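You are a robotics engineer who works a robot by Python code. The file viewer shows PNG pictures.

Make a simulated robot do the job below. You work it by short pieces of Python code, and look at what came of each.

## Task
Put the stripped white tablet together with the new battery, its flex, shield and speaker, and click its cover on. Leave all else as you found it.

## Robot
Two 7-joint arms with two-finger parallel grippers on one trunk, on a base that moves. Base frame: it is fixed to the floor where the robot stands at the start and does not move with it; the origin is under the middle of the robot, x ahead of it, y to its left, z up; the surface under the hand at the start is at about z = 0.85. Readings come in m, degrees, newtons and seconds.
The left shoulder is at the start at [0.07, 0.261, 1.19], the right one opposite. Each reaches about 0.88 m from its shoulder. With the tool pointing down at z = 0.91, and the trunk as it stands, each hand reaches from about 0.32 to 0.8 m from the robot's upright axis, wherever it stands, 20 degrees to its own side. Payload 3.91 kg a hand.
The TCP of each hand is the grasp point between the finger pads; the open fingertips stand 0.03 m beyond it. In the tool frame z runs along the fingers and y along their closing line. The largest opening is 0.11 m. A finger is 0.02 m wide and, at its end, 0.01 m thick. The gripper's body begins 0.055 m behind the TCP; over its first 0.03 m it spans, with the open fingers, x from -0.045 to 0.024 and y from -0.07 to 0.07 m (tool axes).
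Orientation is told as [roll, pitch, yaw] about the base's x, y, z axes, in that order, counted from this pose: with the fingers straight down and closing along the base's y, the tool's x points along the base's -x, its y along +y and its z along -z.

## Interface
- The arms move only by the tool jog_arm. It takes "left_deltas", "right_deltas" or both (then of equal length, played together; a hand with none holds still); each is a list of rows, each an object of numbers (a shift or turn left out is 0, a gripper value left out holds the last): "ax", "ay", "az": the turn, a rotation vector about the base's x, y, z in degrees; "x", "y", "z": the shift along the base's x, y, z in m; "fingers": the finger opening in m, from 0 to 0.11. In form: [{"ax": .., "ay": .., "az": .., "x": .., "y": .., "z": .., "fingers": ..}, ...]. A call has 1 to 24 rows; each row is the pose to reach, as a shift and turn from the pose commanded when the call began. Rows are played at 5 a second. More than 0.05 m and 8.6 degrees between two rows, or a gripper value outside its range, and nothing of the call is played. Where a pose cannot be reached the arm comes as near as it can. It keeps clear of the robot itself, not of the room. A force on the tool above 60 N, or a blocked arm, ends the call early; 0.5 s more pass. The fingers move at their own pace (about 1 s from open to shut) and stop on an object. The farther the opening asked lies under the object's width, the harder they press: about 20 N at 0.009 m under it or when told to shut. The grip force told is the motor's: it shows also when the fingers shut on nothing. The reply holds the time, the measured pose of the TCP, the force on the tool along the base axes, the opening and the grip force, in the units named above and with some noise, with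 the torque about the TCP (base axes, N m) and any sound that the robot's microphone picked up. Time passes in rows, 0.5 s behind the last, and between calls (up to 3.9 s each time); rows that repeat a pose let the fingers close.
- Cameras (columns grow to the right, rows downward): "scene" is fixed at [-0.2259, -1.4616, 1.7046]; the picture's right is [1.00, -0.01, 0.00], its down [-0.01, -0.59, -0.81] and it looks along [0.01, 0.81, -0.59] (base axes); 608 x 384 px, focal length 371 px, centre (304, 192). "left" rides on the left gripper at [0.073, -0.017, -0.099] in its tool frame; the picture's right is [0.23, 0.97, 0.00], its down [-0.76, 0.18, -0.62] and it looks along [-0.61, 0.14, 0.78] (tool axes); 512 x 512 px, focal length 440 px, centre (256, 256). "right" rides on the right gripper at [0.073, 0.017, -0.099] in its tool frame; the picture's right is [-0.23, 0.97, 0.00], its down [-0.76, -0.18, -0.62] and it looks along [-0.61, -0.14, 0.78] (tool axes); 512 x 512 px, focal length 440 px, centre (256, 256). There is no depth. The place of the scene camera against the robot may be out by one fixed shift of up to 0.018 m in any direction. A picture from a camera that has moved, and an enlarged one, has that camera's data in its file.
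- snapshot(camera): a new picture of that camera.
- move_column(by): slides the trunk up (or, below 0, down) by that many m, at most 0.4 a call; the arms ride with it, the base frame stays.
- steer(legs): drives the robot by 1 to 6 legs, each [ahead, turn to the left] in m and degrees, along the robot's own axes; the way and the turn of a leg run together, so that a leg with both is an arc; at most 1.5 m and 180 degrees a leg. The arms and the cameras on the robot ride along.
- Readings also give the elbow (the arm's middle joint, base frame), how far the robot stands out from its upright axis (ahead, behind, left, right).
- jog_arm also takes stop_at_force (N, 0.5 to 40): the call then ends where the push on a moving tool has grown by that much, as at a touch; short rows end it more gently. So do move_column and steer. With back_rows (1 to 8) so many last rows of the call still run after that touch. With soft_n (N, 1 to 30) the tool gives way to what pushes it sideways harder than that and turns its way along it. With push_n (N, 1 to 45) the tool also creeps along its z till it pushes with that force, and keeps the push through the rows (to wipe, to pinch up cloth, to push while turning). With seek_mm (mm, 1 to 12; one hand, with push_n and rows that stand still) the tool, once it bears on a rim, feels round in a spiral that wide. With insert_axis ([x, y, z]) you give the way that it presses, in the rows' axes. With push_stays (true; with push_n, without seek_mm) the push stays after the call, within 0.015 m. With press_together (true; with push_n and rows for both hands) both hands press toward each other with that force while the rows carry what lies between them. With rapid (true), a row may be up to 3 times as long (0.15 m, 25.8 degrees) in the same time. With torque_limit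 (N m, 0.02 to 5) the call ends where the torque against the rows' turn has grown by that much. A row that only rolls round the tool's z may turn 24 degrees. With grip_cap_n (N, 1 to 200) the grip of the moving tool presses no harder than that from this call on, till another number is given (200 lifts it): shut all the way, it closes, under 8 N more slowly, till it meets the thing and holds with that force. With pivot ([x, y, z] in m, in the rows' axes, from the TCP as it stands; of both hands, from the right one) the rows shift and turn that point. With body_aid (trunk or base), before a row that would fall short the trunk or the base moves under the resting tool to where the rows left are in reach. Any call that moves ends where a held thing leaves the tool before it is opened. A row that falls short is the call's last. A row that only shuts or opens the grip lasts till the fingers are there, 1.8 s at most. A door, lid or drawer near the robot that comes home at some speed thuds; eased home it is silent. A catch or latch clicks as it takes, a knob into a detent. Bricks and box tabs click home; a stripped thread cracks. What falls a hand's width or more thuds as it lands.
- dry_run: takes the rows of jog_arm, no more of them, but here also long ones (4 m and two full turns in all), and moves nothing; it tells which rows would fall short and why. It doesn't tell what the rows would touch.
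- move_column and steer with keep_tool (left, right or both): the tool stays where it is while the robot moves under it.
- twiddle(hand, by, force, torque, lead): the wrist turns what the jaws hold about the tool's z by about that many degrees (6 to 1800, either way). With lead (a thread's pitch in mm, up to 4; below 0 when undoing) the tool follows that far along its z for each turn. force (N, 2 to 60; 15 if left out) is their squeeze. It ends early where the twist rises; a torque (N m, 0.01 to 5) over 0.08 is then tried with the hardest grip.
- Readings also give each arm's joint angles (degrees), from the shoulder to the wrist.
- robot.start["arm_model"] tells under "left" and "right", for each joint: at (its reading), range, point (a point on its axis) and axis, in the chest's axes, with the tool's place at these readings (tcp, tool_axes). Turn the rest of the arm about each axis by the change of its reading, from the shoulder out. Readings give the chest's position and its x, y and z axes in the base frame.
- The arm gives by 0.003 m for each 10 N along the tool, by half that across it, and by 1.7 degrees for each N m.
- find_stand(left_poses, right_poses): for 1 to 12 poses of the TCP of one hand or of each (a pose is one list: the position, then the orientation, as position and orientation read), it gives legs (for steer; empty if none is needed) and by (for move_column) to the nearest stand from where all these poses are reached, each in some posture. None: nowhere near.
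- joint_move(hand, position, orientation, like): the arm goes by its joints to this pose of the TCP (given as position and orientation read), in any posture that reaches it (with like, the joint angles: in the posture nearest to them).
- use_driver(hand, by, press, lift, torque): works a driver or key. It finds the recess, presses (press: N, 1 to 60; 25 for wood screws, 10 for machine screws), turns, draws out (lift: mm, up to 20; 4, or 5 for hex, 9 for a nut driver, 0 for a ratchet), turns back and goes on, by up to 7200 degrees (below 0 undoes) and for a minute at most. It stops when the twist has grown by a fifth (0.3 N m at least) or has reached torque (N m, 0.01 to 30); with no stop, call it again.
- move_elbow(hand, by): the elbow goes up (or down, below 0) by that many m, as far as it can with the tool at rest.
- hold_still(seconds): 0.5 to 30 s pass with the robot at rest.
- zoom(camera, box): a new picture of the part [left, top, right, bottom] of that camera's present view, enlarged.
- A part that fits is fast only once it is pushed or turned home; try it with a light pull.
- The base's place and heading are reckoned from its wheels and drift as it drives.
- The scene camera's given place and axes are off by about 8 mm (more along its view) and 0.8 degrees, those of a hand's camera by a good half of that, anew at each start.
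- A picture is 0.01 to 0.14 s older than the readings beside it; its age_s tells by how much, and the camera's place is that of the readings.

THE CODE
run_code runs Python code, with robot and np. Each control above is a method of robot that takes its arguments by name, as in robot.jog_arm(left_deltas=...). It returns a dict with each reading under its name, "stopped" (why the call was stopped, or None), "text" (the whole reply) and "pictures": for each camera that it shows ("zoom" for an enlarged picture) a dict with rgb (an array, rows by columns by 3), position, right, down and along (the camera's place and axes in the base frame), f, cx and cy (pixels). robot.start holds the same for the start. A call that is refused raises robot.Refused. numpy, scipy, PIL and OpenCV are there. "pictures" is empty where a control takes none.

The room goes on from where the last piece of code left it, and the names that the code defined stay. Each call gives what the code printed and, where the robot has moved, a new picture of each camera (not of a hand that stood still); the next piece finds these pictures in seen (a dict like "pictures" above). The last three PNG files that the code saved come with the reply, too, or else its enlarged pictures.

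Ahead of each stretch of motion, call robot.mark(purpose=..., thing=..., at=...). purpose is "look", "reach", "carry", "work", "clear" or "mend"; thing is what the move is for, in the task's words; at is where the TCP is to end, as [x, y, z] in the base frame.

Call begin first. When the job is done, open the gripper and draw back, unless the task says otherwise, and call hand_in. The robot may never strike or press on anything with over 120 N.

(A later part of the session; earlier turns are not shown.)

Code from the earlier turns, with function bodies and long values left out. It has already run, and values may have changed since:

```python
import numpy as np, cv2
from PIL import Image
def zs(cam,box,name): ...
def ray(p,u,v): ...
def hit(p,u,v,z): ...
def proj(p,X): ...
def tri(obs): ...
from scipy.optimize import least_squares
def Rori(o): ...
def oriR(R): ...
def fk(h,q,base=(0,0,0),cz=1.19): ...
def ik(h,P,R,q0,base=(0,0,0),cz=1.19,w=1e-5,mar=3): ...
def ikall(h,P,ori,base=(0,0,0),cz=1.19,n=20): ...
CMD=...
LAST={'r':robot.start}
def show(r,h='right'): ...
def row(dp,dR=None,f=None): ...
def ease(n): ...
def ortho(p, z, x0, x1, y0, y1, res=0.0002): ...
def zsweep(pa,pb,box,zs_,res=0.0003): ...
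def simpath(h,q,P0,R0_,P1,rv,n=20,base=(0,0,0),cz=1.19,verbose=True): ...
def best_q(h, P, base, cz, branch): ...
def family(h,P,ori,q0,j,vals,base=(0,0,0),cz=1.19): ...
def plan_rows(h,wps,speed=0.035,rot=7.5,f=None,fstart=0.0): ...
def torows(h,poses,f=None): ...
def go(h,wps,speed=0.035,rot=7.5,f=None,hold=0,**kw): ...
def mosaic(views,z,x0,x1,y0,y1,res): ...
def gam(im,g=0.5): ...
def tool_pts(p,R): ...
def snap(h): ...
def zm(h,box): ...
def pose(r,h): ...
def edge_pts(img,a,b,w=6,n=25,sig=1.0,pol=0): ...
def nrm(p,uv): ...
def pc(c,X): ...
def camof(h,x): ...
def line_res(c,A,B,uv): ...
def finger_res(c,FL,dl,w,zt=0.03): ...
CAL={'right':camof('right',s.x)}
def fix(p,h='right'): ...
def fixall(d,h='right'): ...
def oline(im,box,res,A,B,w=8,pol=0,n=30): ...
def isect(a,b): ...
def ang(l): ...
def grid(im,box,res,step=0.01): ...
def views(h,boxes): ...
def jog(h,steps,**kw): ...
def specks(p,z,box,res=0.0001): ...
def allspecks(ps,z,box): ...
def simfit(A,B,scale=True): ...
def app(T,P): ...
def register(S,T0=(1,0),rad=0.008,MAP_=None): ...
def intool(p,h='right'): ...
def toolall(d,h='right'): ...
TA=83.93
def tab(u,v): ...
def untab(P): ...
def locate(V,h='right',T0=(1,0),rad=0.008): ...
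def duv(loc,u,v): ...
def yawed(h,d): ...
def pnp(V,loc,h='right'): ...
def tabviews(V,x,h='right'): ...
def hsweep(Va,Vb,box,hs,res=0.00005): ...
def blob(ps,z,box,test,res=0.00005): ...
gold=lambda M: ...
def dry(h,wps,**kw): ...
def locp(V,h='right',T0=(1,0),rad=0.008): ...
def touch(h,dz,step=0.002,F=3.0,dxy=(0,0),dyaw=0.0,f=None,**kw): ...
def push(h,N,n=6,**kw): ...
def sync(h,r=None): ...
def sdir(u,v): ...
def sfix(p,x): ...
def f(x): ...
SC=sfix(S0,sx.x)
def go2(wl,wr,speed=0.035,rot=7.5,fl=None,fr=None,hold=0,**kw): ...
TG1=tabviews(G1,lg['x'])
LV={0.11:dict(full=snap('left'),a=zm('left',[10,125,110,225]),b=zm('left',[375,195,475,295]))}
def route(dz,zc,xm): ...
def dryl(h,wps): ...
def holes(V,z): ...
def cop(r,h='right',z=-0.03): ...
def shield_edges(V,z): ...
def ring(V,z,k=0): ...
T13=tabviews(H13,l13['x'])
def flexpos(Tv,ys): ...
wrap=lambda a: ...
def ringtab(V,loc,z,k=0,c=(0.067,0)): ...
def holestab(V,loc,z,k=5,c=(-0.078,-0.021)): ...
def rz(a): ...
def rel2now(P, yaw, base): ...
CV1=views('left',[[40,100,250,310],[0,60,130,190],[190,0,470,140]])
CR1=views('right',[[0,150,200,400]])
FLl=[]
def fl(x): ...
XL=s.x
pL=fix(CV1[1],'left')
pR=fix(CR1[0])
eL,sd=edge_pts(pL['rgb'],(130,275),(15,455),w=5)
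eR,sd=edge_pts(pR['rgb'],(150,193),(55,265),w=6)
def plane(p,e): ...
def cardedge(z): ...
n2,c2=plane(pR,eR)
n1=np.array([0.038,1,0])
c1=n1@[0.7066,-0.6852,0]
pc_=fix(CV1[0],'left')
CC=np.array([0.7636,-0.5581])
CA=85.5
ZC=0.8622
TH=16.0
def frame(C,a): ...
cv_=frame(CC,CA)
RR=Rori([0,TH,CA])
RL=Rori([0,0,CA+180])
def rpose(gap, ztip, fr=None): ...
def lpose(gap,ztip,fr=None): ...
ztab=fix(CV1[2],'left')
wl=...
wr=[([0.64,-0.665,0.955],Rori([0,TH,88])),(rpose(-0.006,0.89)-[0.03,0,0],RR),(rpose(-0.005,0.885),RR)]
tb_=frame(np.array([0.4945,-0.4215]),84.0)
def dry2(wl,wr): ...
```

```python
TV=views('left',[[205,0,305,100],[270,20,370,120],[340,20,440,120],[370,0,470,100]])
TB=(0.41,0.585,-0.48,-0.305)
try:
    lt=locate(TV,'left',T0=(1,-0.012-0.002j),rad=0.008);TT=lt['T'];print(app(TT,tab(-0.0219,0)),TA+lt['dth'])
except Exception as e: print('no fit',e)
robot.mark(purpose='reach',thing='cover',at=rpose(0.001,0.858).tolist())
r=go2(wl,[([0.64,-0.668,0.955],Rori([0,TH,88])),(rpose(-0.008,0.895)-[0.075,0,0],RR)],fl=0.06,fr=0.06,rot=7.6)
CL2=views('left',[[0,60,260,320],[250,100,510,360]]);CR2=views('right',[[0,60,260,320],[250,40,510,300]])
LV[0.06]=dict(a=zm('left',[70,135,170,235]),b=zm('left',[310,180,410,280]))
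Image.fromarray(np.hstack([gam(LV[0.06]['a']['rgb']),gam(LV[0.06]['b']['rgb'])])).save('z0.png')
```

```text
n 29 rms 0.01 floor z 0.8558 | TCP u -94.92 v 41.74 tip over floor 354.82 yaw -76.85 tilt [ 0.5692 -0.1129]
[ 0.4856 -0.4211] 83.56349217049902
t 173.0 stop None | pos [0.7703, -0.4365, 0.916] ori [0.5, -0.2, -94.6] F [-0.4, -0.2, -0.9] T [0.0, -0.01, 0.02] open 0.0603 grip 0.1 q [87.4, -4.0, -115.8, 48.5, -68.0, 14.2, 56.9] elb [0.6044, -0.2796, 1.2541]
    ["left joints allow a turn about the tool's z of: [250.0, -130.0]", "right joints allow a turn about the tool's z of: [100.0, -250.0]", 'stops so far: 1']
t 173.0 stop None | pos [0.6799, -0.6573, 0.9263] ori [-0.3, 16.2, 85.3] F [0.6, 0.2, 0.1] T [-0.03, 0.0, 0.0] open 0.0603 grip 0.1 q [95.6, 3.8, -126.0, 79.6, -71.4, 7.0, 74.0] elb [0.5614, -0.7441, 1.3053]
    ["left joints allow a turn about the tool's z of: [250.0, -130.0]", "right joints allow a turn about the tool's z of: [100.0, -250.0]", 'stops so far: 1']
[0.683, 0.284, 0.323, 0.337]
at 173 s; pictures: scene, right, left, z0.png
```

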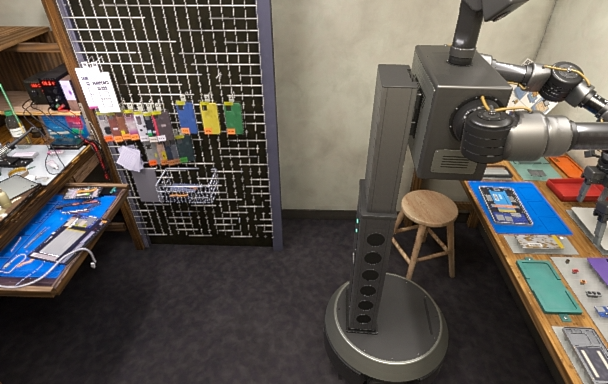

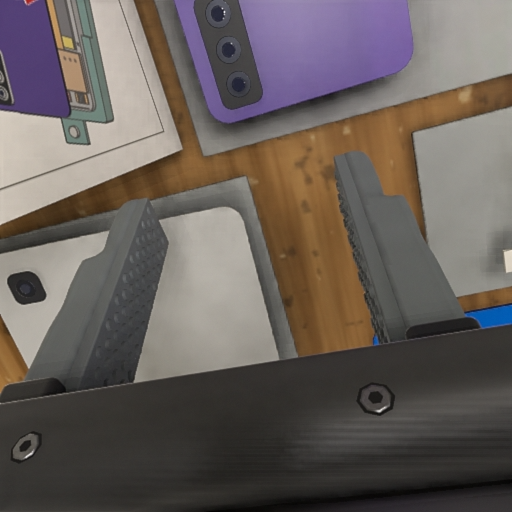

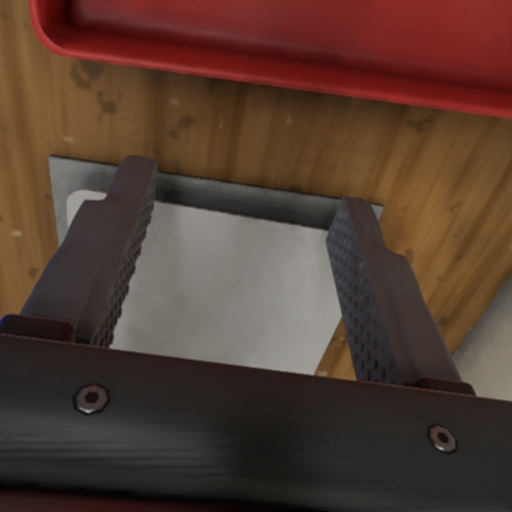

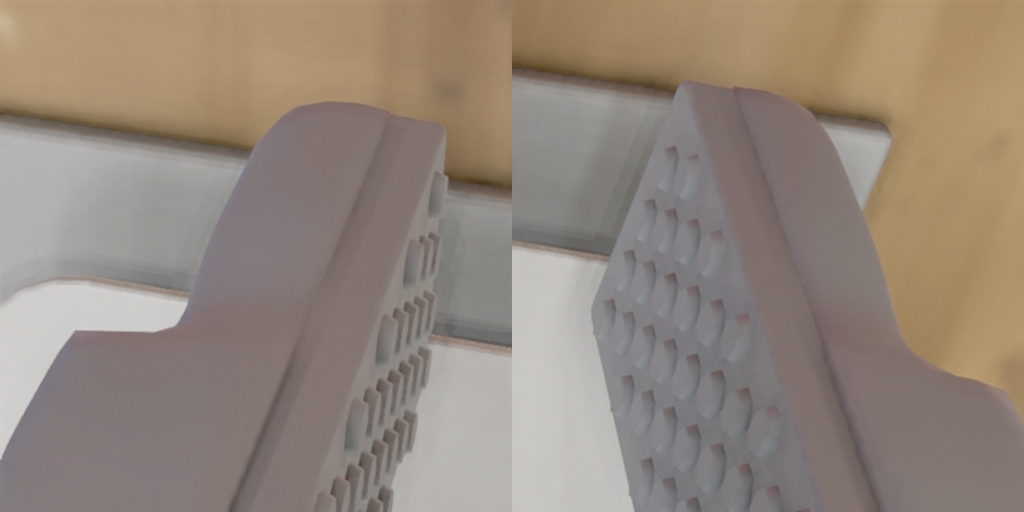

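```python
for k,side,kind,a,b in [('a',-1,'top',(396,116),(434,123)),('a',-1,'tip',(446,135),(445,170)),('b',1,'tip',(165,98),(86,292)),('b',1,'top',(184,82),(216,87))]:
    e,sd=edge_pts(LV[0.06][k]['rgb'],a,b,n=12,w=5);print(side,kind,e.ravel(),round(sd,2));FLl.append((0.0603,side,kind,nrm(LV[0.06][k],e)))
s=least_squares(fl,XL);print(s.x,np.round(s.fun,1));XL=s.x;CAL['left']=camof('left',s.x)
def asframe(p,C,a):
    """picture re-expressed in a frame at C with X along heading a"""
    R=rz(-a);q=dict(p);q.update(position=R@(p['position']-np.r_[C,0]),right=R@p['right'],down=R@p['down'],along=R@p['along']);return q
def cvv(V,h): return [asframe(p,CC,CA) for p in fixall(V,h)]
res=0.00016
boxR=(-0.145,-0.06,-0.09,0.09);boxL=(0.06,0.145,-0.09,0.09)
A=mosaic(cvv(CR2,'right'),ZC,*boxR,res);B=mosaic(cvv(CL2,'left'),ZC,*boxL,res)
Image.fromarray(np.vstack([grid(A,boxR,res),grid(B,boxL,res)])).save('z0.png')
for z in (0.860,0.862,0.864):
    A=mosaic(cvv(CR2,'right'),z,*boxR,res);B=mosaic(cvv(CL2,'left'),z,*boxL,res)
    eR=oline(A,boxR,res,(-0.105,0.03),(-0.105,0.05),w=25);nR=oline(A,boxR,res,(-0.092,0.0625),(-0.065,0.0625),w=25)
    eL=oline(B,boxL,res,(0.105,-0.03),(0.105,0.025),w=25,pol=0)
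    print(z,'right end',eR.ravel()*1e3,'near',nR.ravel()*1e3,'left end',eL.ravel()*1e3)
for h,V in (('left',CL2),('right',CR2)): q=cvv(V,h)[0];print(h,rz(-CA)@(q['Pt']-np.r_[CC,0]),oriR(q['Rt']))
```

```text
-1 top [396.1702 115.1342 434.081  122.5881] 0.07
-1 tip [446.6896 135.0571 443.8031 169.9008] 0.06
1 tip [162.4542  96.9856  84.9205 291.5699] 0.21
1 top [184.0556  81.7169 215.8122  87.9559] 0.07
[ 4.2772  1.5253  0.96   -0.6161  0.1215  0.6612] [ 0.1 -0.  -0.   0.1  0.4  0.3 -0.3 -0.2 -0.2 -0.  -0.1 -0.2  0.2 -0.
 -0.3 -0.1  0.2  0.2  1.1  0.4  0.2 -1.5  0.3  1.7]
0.86 right end [-105.2357   29.9994 -105.2877   49.9993] near [-92.023   65.5798 -65.0245  65.7814] left end [102.7725 -29.9821 103.2144  25.0143]
0.862 right end [-105.7483   29.9982 -105.7952   49.9981] near [-92.0228  65.9421 -65.024   66.121 ] left end [103.9587 -29.9922 104.3714  25.0047]
0.864 right end [-106.2669   29.9979 -106.2993   49.9979] near [-92.0214  66.3286 -65.0223  66.4796] left end [101.0732 -30.     101.0732  25.    ]
left [0.1204 0.0029 0.9156] [  0.5089  -0.1779 -94.7171]
right [-0.1062  0.0746  0.926 ] [-0.4553 16.1797 85.5596]
at 173 s; pictures: z0.png
```

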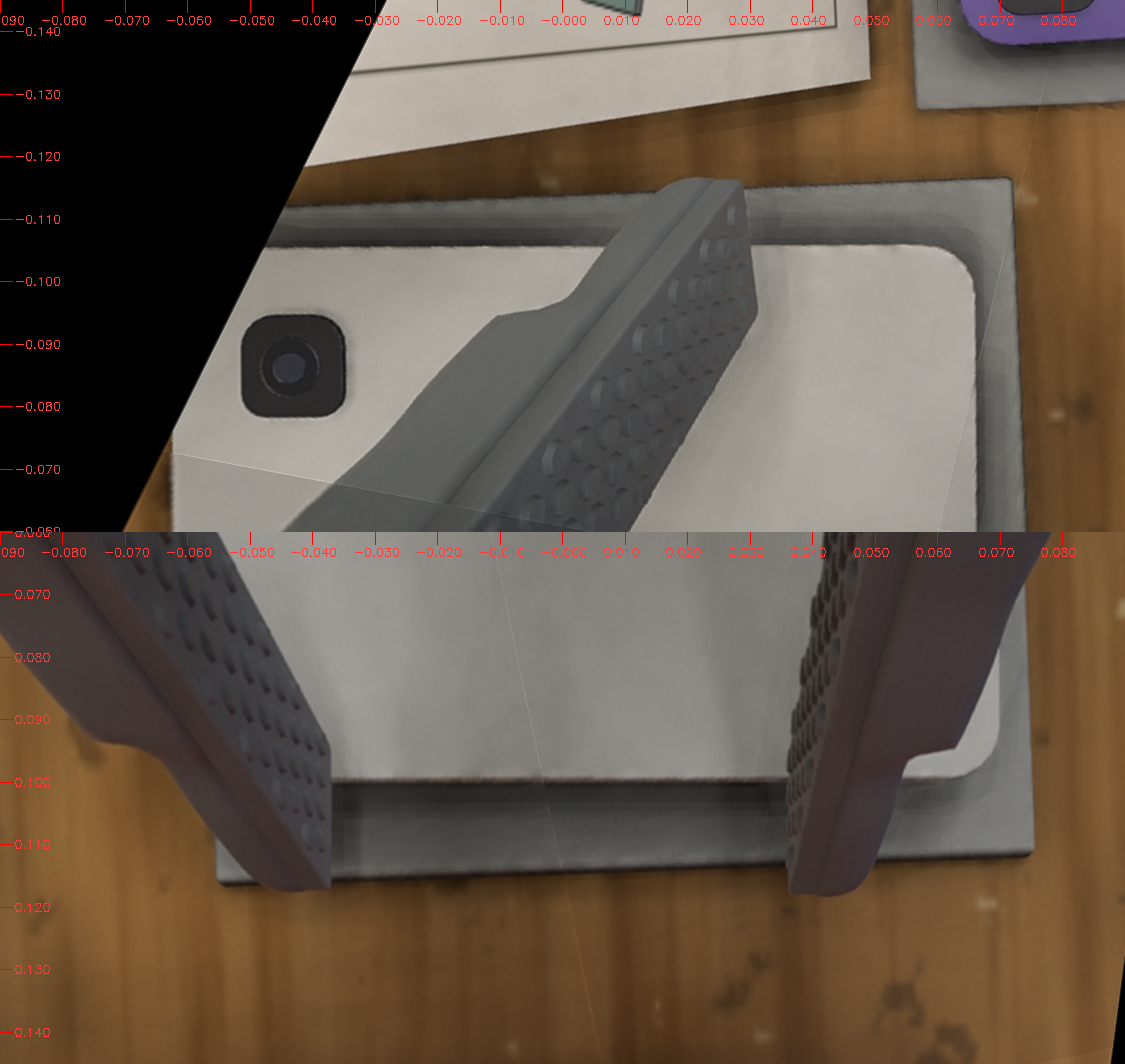

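```python
CC=cv_(-0.0023,-0.005,0)[:2];CA=85.75;ZC=0.867;cv_=frame(CC,CA)
RR=Rori([0.3,TH,CA]);RL=Rori([-0.3,0,CA+180])
sync('left');sync('right')
r=go2([(lpose(0.004,0.874),RL)],[(rpose(-0.006,0.89)-[0.012,0,0],RR),(rpose(-0.0015,0.874),RR)],speed=0.012,stop_at_force=5)
BL=[[0,60,260,320],[250,100,510,360]];BR=[[0,60,260,320],[250,40,510,300]]
CL3=views('left',BL);CR3=views('right',BR)
A=mosaic(cvv(CR3,'right'),ZC,*boxR,res);B=mosaic(cvv(CL3,'left'),ZC,*boxL,res)
Image.fromarray(np.vstack([grid(A,boxR,res),grid(B,boxL,res)])).save('z0.png')
def tips(V,h):
    q=fixall(V,h)[0];P=q['Pt']+q['Rt']@[-0.01,0,0.03];return rz(-CA)@(P-np.r_[CC,0]),oriR(q['Rt'])
print(tips(CL3,'left'),tips(CR3,'right'))
```

```text
t 176.6 stop None | pos [0.77, -0.4412, 0.904] ori [0.2, -0.2, -94.2] F [0.9, 0.7, 0.1] T [0.01, 0.01, -0.01] open 0.0603 grip 0.0 q [85.9, -5.5, -116.6, 45.6, -67.6, 15.0, 56.4] elb [0.6016, -0.2875, 1.2475]
    ["left joints allow a turn about the tool's z of: [250.0, -130.0]", "right joints allow a turn about the tool's z of: [130.0, -240.0]", 'stops so far: 1']
t 176.6 stop None | pos [0.7521, -0.6652, 0.9063] ori [0.0, 16.2, 85.5] F [-0.3, -0.5, 0.7] T [0.02, 0.04, -0.01] open 0.0603 grip 0.1 q [90.0, -4.8, -133.4, 50.0, -69.1, 17.9, 56.6] elb [0.5588, -0.6903, 1.2658]
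    ["left joints allow a turn about the tool's z of: [250.0, -130.0]", "right joints allow a turn about the tool's z of: [130.0, -240.0]", 'stops so far: 1']
[0.686, 0.284, 0.323, 0.323]
(array([ 0.108 , -0.0012,  0.8748]), array([  0.1708,  -0.2737, -94.2897])) (array([-0.1047, -0.0015,  0.875 ]), array([-0.0828, 16.0918, 85.5447]))
at 177 s; pictures: scene, right, left, z0.png
```

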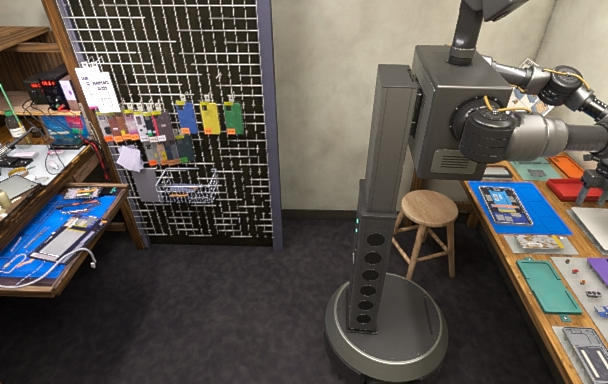

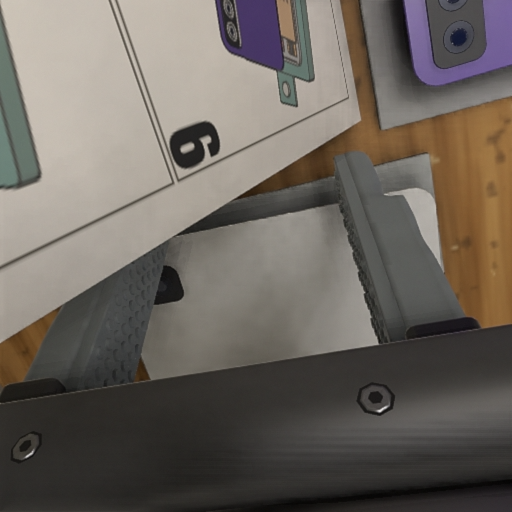

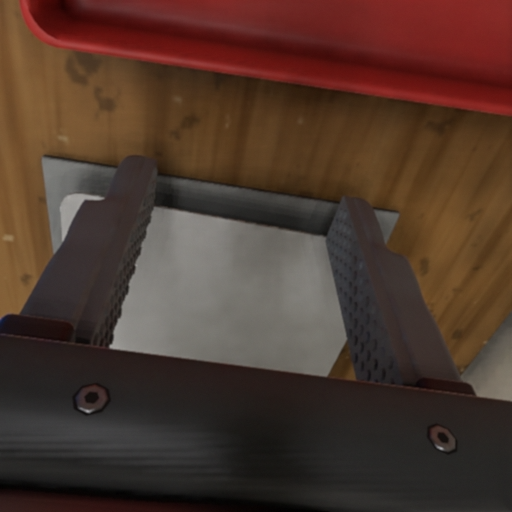

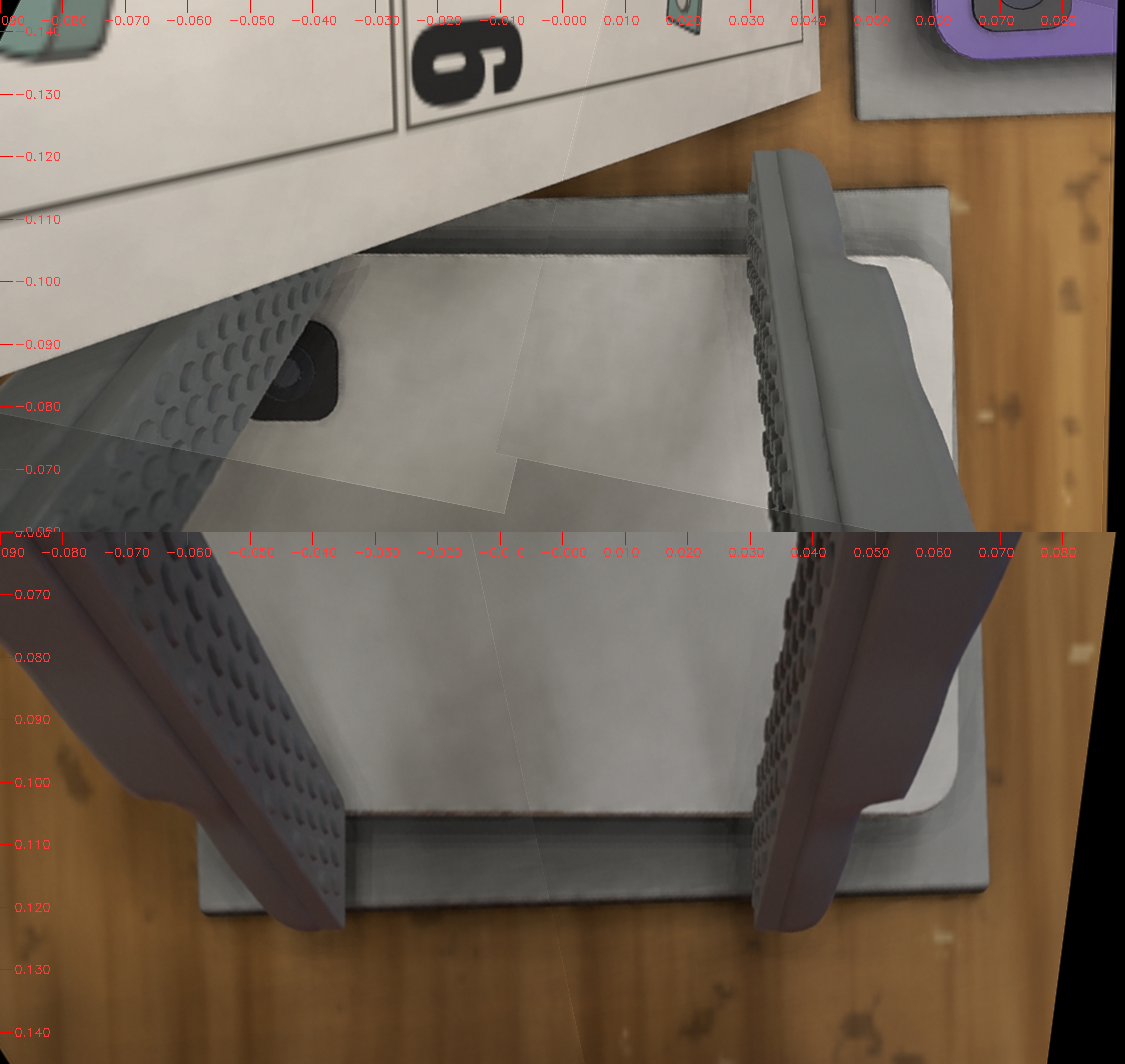

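```python
def w(du,dY,dz): return rz(CA)@np.array([du,dY,dz])
tl,_=tips(CL3,'left');tr,_=tips(CR3,'right')
dl=w(0.1072-tl[0],0.0005-tl[1],0.8622-tl[2]);dr=w(-0.1070-tr[0],0.0-tr[1],0.8615-tr[2])
r=go2([(CMD['left'][0]+dl,None)],[(CMD['right'][0]+[dr[0],dr[1],dr[2]*0.45],None),(CMD['right'][0]+dr,yawed('right',0.2))],speed=0.003,stop_at_force=3)
CL4=views('left',BL);CR4=views('right',BR)
A=mosaic(cvv(CR4,'right'),ZC,*boxR,res);B=mosaic(cvv(CL4,'left'),ZC,*boxL,res)
Image.fromarray(np.vstack([grid(A,boxR,res),grid(B,boxL,res)])).save('z0.png')
print(tips(CL4,'left'),tips(CR4,'right'))
```

```text
t 178.0 stop None | pos [0.7667, -0.4428, 0.8911] ori [0.2, -0.2, -94.2] F [0.2, -0.1, -0.5] T [0.02, 0.02, 0.01] open 0.0603 grip 0.1 q [84.6, -6.0, -117.0, 44.5, -66.8, 14.6, 56.1] elb [0.5984, -0.2913, 1.2349]
    ["left joints allow a turn about the tool's z of: [250.0, -140.0]", "right joints allow a turn about the tool's z of: [130.0, -240.0]", 'stops so far: 1']
t 178.0 stop None | pos [0.7487, -0.6665, 0.8922] ori [0.0, 16.2, 85.5] F [-0.2, -0.4, 0.7] T [0.01, -0.03, -0.02] open 0.0603 grip 0.1 q [88.4, -4.8, -133.6, 49.2, -68.3, 17.1, 56.6] elb [0.5642, -0.6921, 1.256]
    ["left joints allow a turn about the tool's z of: [250.0, -140.0]", "right joints allow a turn about the tool's z of: [130.0, -240.0]", 'stops so far: 1']
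[0.684, 0.284, 0.323, 0.323]
(array([0.1071, 0.0008, 0.8631]), array([  0.0642,  -0.2791, -94.2333])) (array([-0.1057,  0.001 ,  0.8592]), array([-0.0071, 16.104 , 85.6055]))
at 178 s; pictures: scene, right, left, z0.png
```

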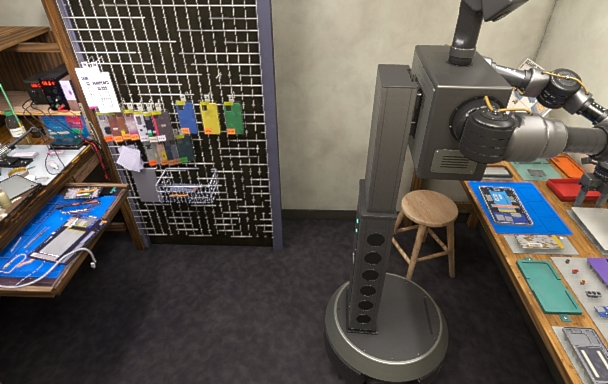

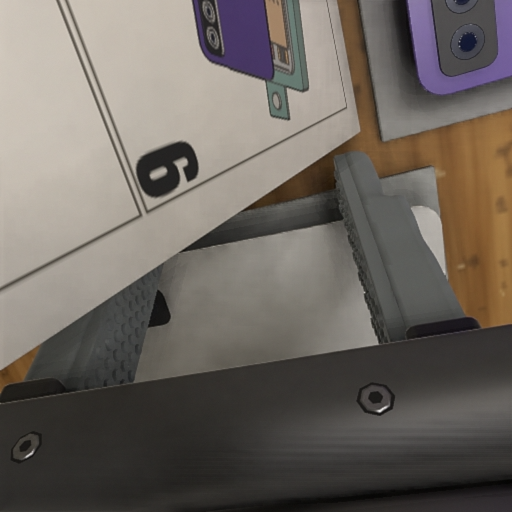

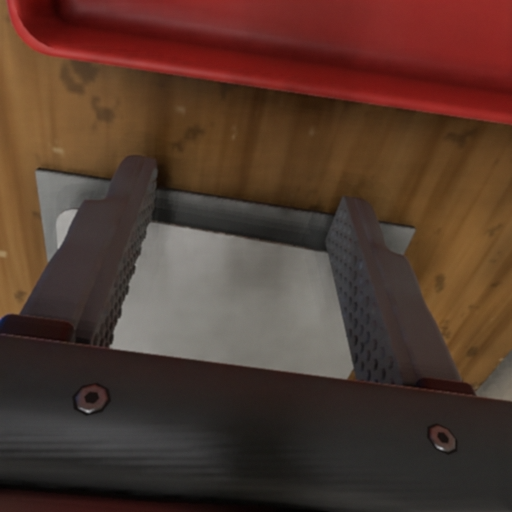

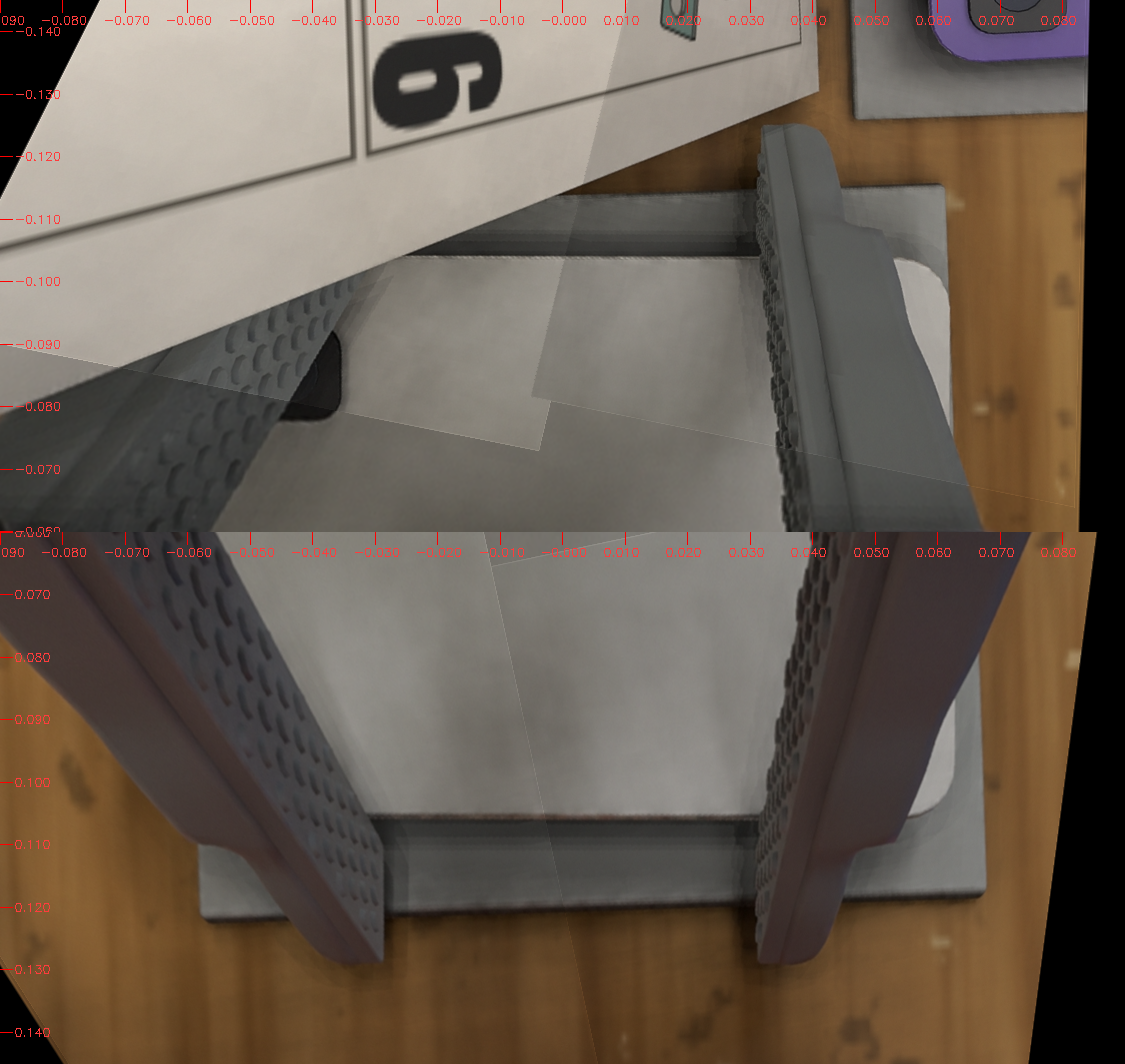

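```python
robot.mark(purpose='work',thing='cover',at=CMD['right'][0].tolist())
def both(rowsL,rowsR,**kw):
    r=robot.jog_arm(left_deltas=rowsL,right_deltas=rowsR,**kw);LAST['r']=r;show(r,'left');show(r,'right');return r
def mid():
    r=LAST['r'];return (0.5*(np.array(r['left_position'])-np.array(r['right_position']))+[0,0,-0.025]).tolist()
try:
    r=both([{}]*8,[{}]*8,push_n=8,press_together=True,pivot=mid())
    CL5=views('left',BL);CR5=views('right',BR)
    A=mosaic(cvv(CR5,'right'),ZC,*boxR,res);B=mosaic(cvv(CL5,'left'),ZC,*boxL,res)
    Image.fromarray(np.vstack([grid(A,boxR,res),grid(B,boxL,res)])).save('z0.png')
    print(tips(CL5,'left'),tips(CR5,'right'))
except robot.Refused as e: print('refused',e)
```

```text
t 179.8 stop None | pos [0.7673, -0.443, 0.8913] ori [0.1, 0.4, -94.2] F [0.8, 7.8, 1.6] T [0.15, 0.05, -0.18] open 0.0608 grip 0.9 q [84.5, -6.9, -117.7, 43.1, -67.2, 15.2, 55.6] elb [0.5964, -0.2994, 1.2376]
    ["left joints allow a turn about the tool's z of: [250.0, -140.0]", "right joints allow a turn about the tool's z of: [130.0, -240.0]", 'stops so far: 1']
t 179.8 stop None | pos [0.7501, -0.6659, 0.8921] ori [-0.2, 16.9, 85.4] F [-0.2, -7.8, -0.5] T [-0.22, -0.01, 0.03] open 0.0603 grip 0.1 q [88.2, -5.5, -134.0, 48.3, -68.8, 17.2, 56.5] elb [0.5611, -0.6857, 1.2513]
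    ["left joints allow a turn about the tool's z of: [250.0, -140.0]", "right joints allow a turn about the tool's z of: [130.0, -240.0]", 'stops so far: 1']
(array([ 0.1067, -0.0006,  0.862 ]), array([  0.0541,   0.3008, -94.4189])) (array([-0.1061,  0.001 ,  0.8597]), array([-0.1685, 16.6348, 85.4715]))
at 180 s; pictures: scene, z0.png
```

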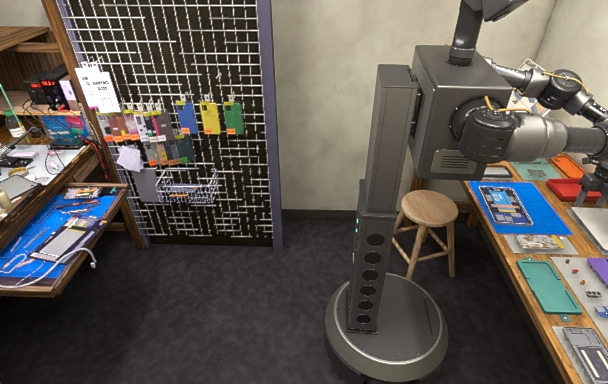

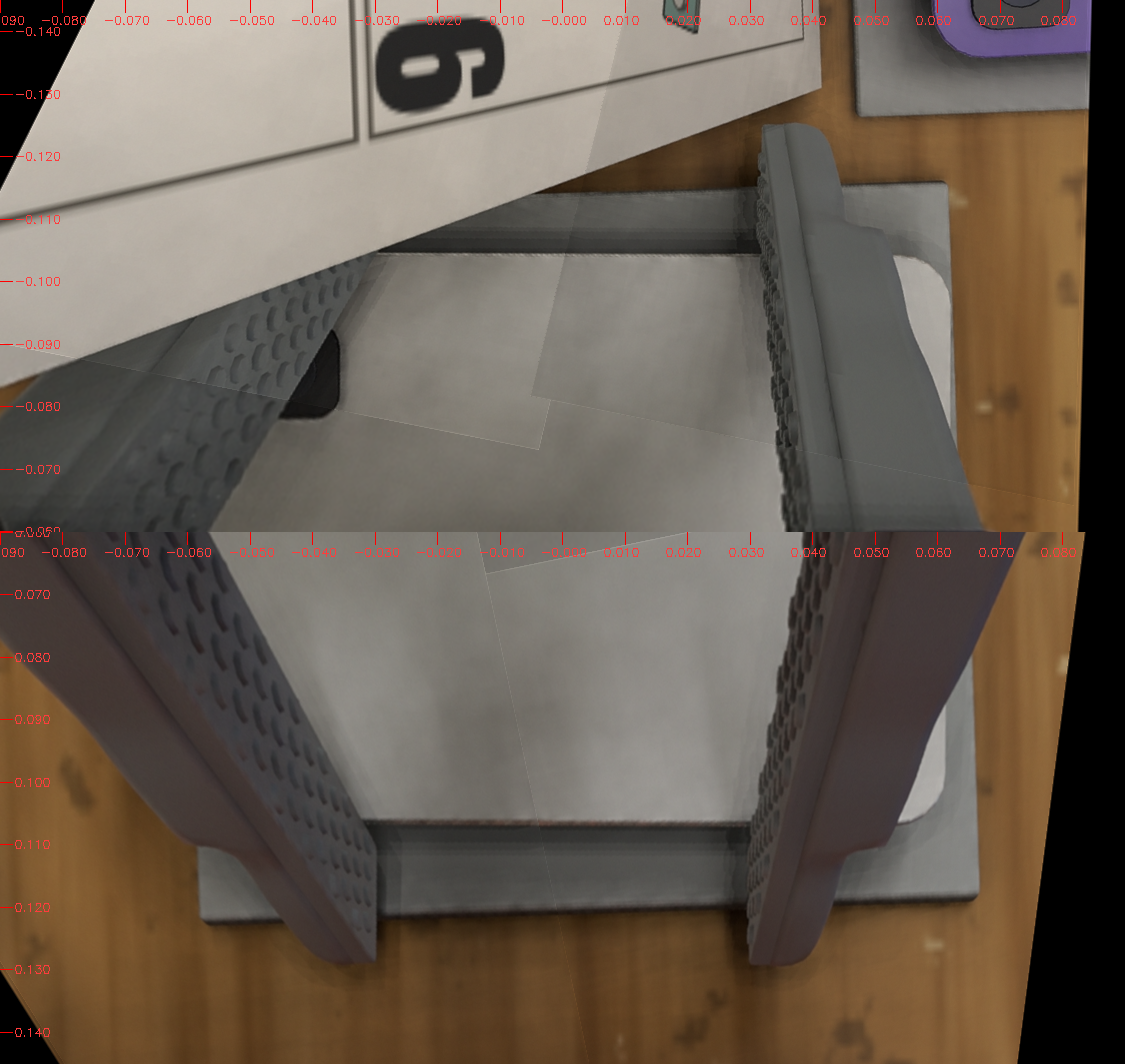

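```python
robot.mark(purpose='carry',thing='cover',at=[0.474,-0.529,0.888])
rows=[row([-0.002*s*s,0,0.02*s]) for s in ease(6)]
r=both(rows,rows,push_n=8,press_together=True,pivot=mid())
CL6=views('left',BL);CR6=views('right',BR)
Image.fromarray(np.vstack([np.hstack([V['full']['rgb'] for V in (CL5,CL6)]),np.hstack([V['full']['rgb'] for V in (CR5,CR6)])])).save('z0.png')
```

```text
t 181.5 stop None | pos [0.7662, -0.4432, 0.9108] ori [0.1, 0.4, -94.4] F [0.0, 8.3, 0.4] T [0.17, -0.01, -0.16] open 0.0608 grip 0.5 q [86.6, -5.5, -115.7, 46.9, -68.9, 14.2, 56.9] elb [0.6013, -0.2874, 1.2501]
    ["left joints allow a turn about the tool's z of: [250.0, -130.0]", "right joints allow a turn about the tool's z of: [120.0, -240.0]", 'stops so far: 1']
t 181.5 stop None | pos [0.7479, -0.6663, 0.9109] ori [-0.2, 16.9, 85.3] F [-0.1, -7.7, -0.1] T [-0.17, -0.03, 0.04] open 0.0603 grip 0.0 q [90.8, -4.0, -132.0, 52.4, -70.3, 16.3, 57.6] elb [0.564, -0.6984, 1.271]
    ["left joints allow a turn about the tool's z of: [250.0, -130.0]", "right joints allow a turn about the tool's z of: [120.0, -240.0]", 'stops so far: 1']
at 182 s; pictures: scene, right, left, z0.png
```

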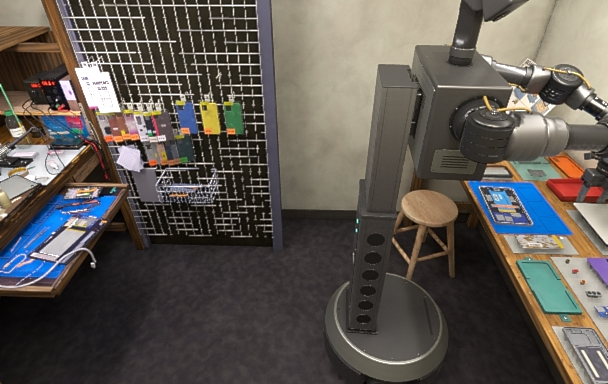

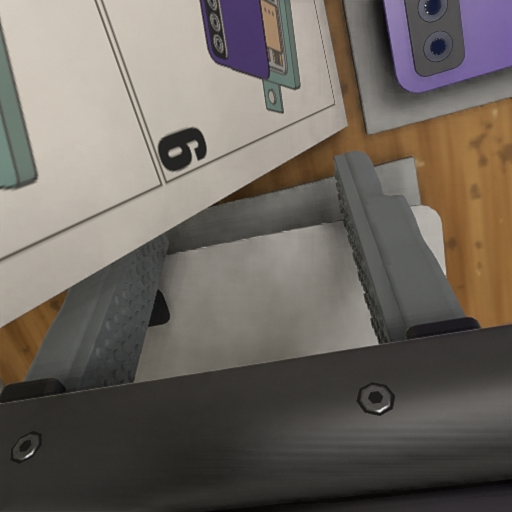

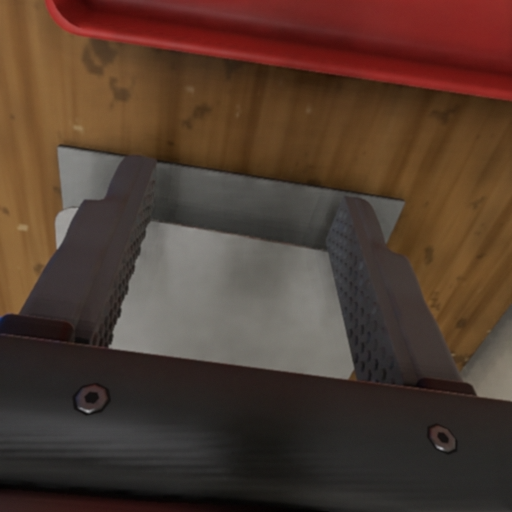

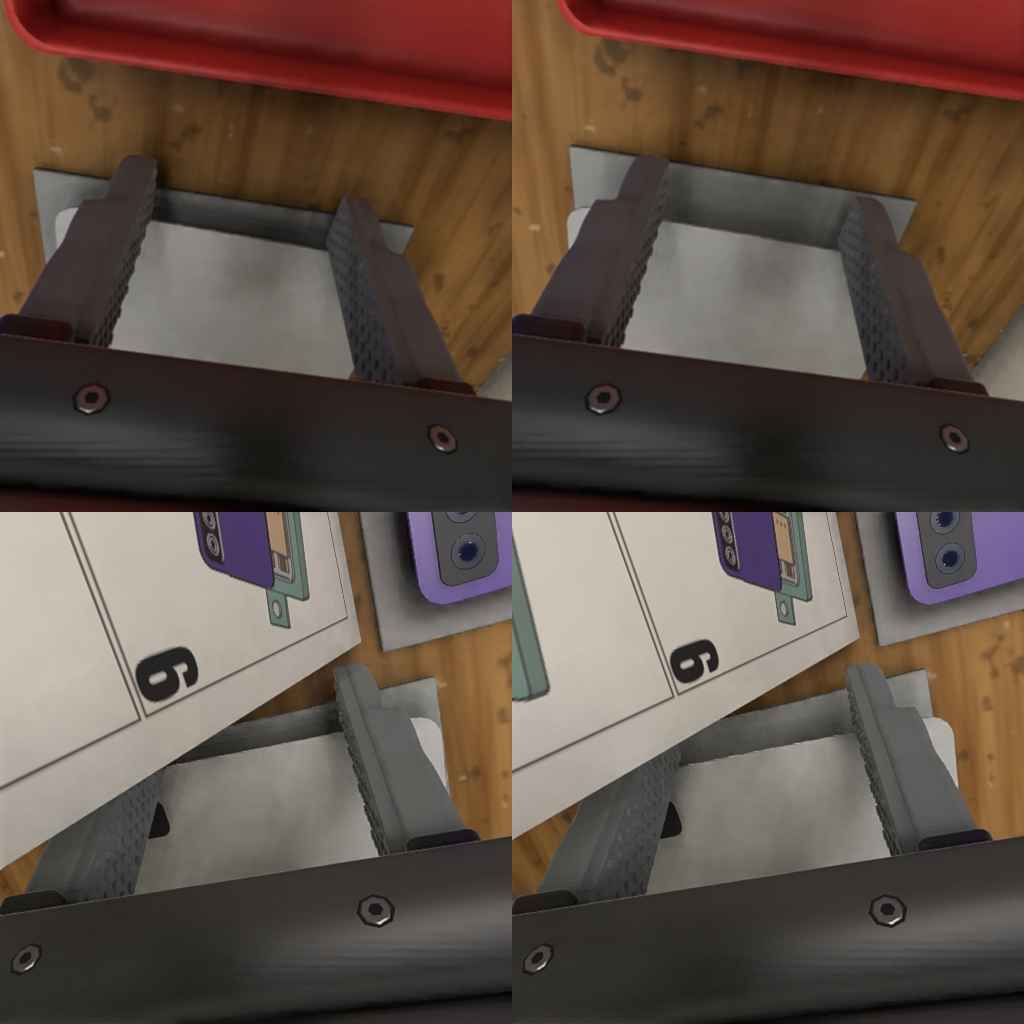

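```python
c0=np.r_[CC+[-0.002,0],0];tg=np.array([0.484,-0.422,-0.004])-c0
ctrl=np.array([[0,0,0],[-0.09,0.012,0.006],[tg[0]+0.03,tg[1]-0.02,0.006],tg])
def bez(s): return (1-s)**3*ctrl[0]+3*s*(1-s)**2*ctrl[1]+3*s*s*(1-s)*ctrl[2]+s**3*ctrl[3]
n=18;ss=np.arange(1,n+1)/n;ss=0.4*ss+0.6*(3*ss**2-2*ss**3)
rows=[row(bez(s),rz(-1.8*s)) for s in ss];rows+=[rows[-1]]
t=robot.dry_run(left_deltas=rows,right_deltas=rows)['text'];print(t)
r=both(rows,rows,push_n=8,press_together=True,pivot=mid())
BL=[[0,60,260,320],[250,100,510,360],[150,130,350,330]];BR=[[0,60,260,320],[250,40,510,300],[150,110,350,310]]
CL7=views('left',BL);CR7=views('right',BR)
Image.fromarray(np.vstack([np.hstack([V[0]['rgb'],V[1]['rgb']]) for V in (CL7,CR7)])).save('z0.png')
```

```text
every row is in reach
t 185.8 stop None | pos [0.4933, -0.3262, 0.9069] ori [0.0, -0.2, -96.1] F [-0.4, 0.6, 1.1] T [0.0, 0.0, 0.01] open 0.0604 grip 0.0 q [81.4, 19.8, -107.8, 130.7, -79.2, -19.7, 109.7] elb [0.6029, -0.1244, 1.2223]
    ["left joints allow a turn about the tool's z of: [280.0, -60.0]", "right joints allow a turn about the tool's z of: [50.0, -300.0]", 'stops so far: 1']
t 185.8 stop None | pos [0.4742, -0.5076, 0.9074] ori [0.2, 15.9, 83.9] F [0.2, -0.3, 0.6] T [0.0, 0.01, 0.02] open 0.0603 grip 0.1 q [86.3, -11.6, -113.3, 108.5, -83.3, -2.2, 121.1] elb [0.5587, -0.6403, 1.2513]
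    ["left joints allow a turn about the tool's z of: [280.0, -60.0]", "right joints allow a turn about the tool's z of: [50.0, -300.0]", 'stops so far: 1']
at 186 s; pictures: scene, right, left, z0.png
```

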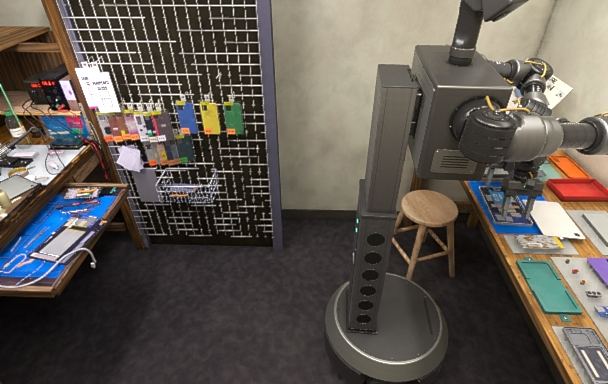

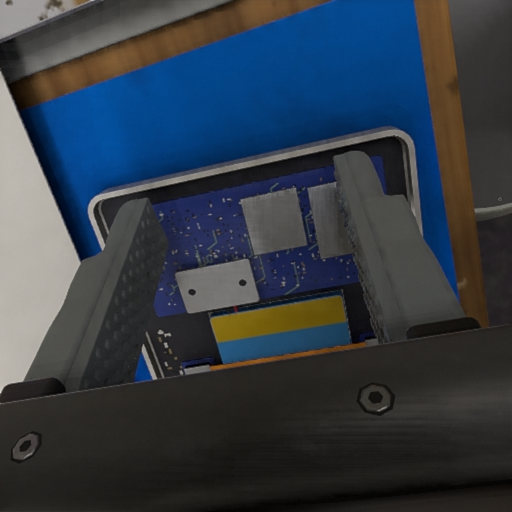

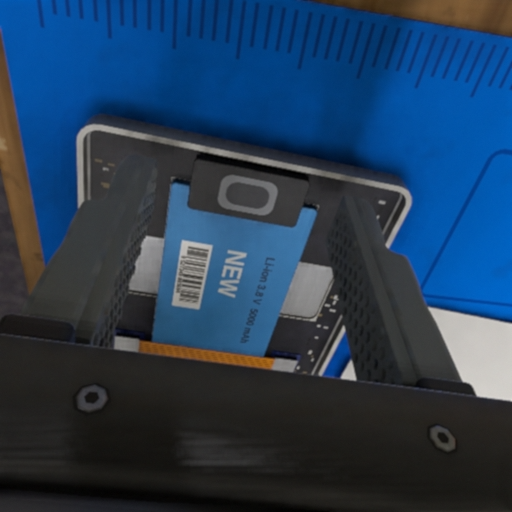

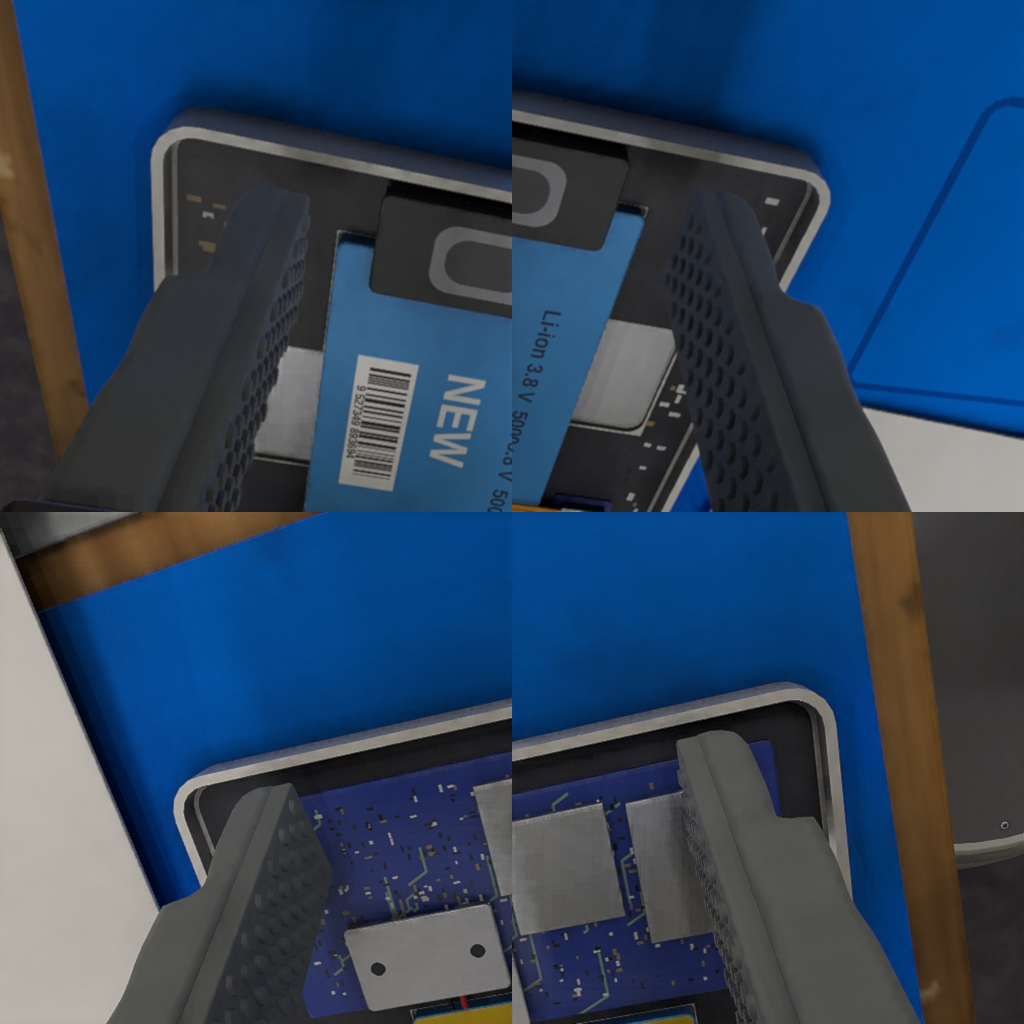

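```python
print(r['text'])
a=zs('scene',[500,185,600,249],'z0.png');b=zs('scene',[520,215,590,259],'z1.png')
box=(0.40,0.72,-0.68,-0.26);res=0.0004
Image.fromarray(np.vstack([grid(mosaic(fixall(CR7),0.855,*box,res),box,res,0.04)[:640],grid(mosaic(fixall(CL7,'left'),0.855,*box,res),box,res,0.04)[250:700]])).save('z2.png')
```

```text
time_s: 185.8
left_position: [0.4933, -0.3262, 0.9069]
left_orientation: [0.0, -0.2, -96.1]
left_force: [-0.4, 0.6, 1.1]
left_ft_torque: [0.0, 0.0, 0.01]
left_opening: 0.0604
left_grasp_force: 0.0
left_joint angles: [81.4, 19.8, -107.8, 130.7, -79.2, -19.7, 109.7]
left_elbow: [0.6029, -0.1244, 1.2223]
right_position: [0.4742, -0.5076, 0.9074]
right_orientation: [0.2, 15.9, 83.9]
right_force: [0.2, -0.3, 0.6]
right_ft_torque: [0.0, 0.01, 0.02]
right_opening: 0.0603
right_grasp_force: 0.1
right_joint angles: [86.3, -11.6, -113.3, 108.5, -83.3, -2.2, 121.1]
right_elbow: [0.5587, -0.6403, 1.2513]
left joints allow a turn about the tool's z of: [280.0, -60.0]
right joints allow a turn about the tool's z of: [50.0, -300.0]
trunk travel left (down, up): [-0.794, 0.146]
robot x, y, heading: [0.1433, -0.4395, -5.5]
stands out: [0.506, 0.284, 0.435, 0.327]
chest position: [0.1403, -0.4423, 1.2857]
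chest axes: [[0.9954, -0.0956, -0.0002], [0.0956, 0.9954, 0.0], [0.0002, 0.0, 1.0]]
stops so far: 1
at 186 s; pictures: z0.png, z1.png, z2.png
```

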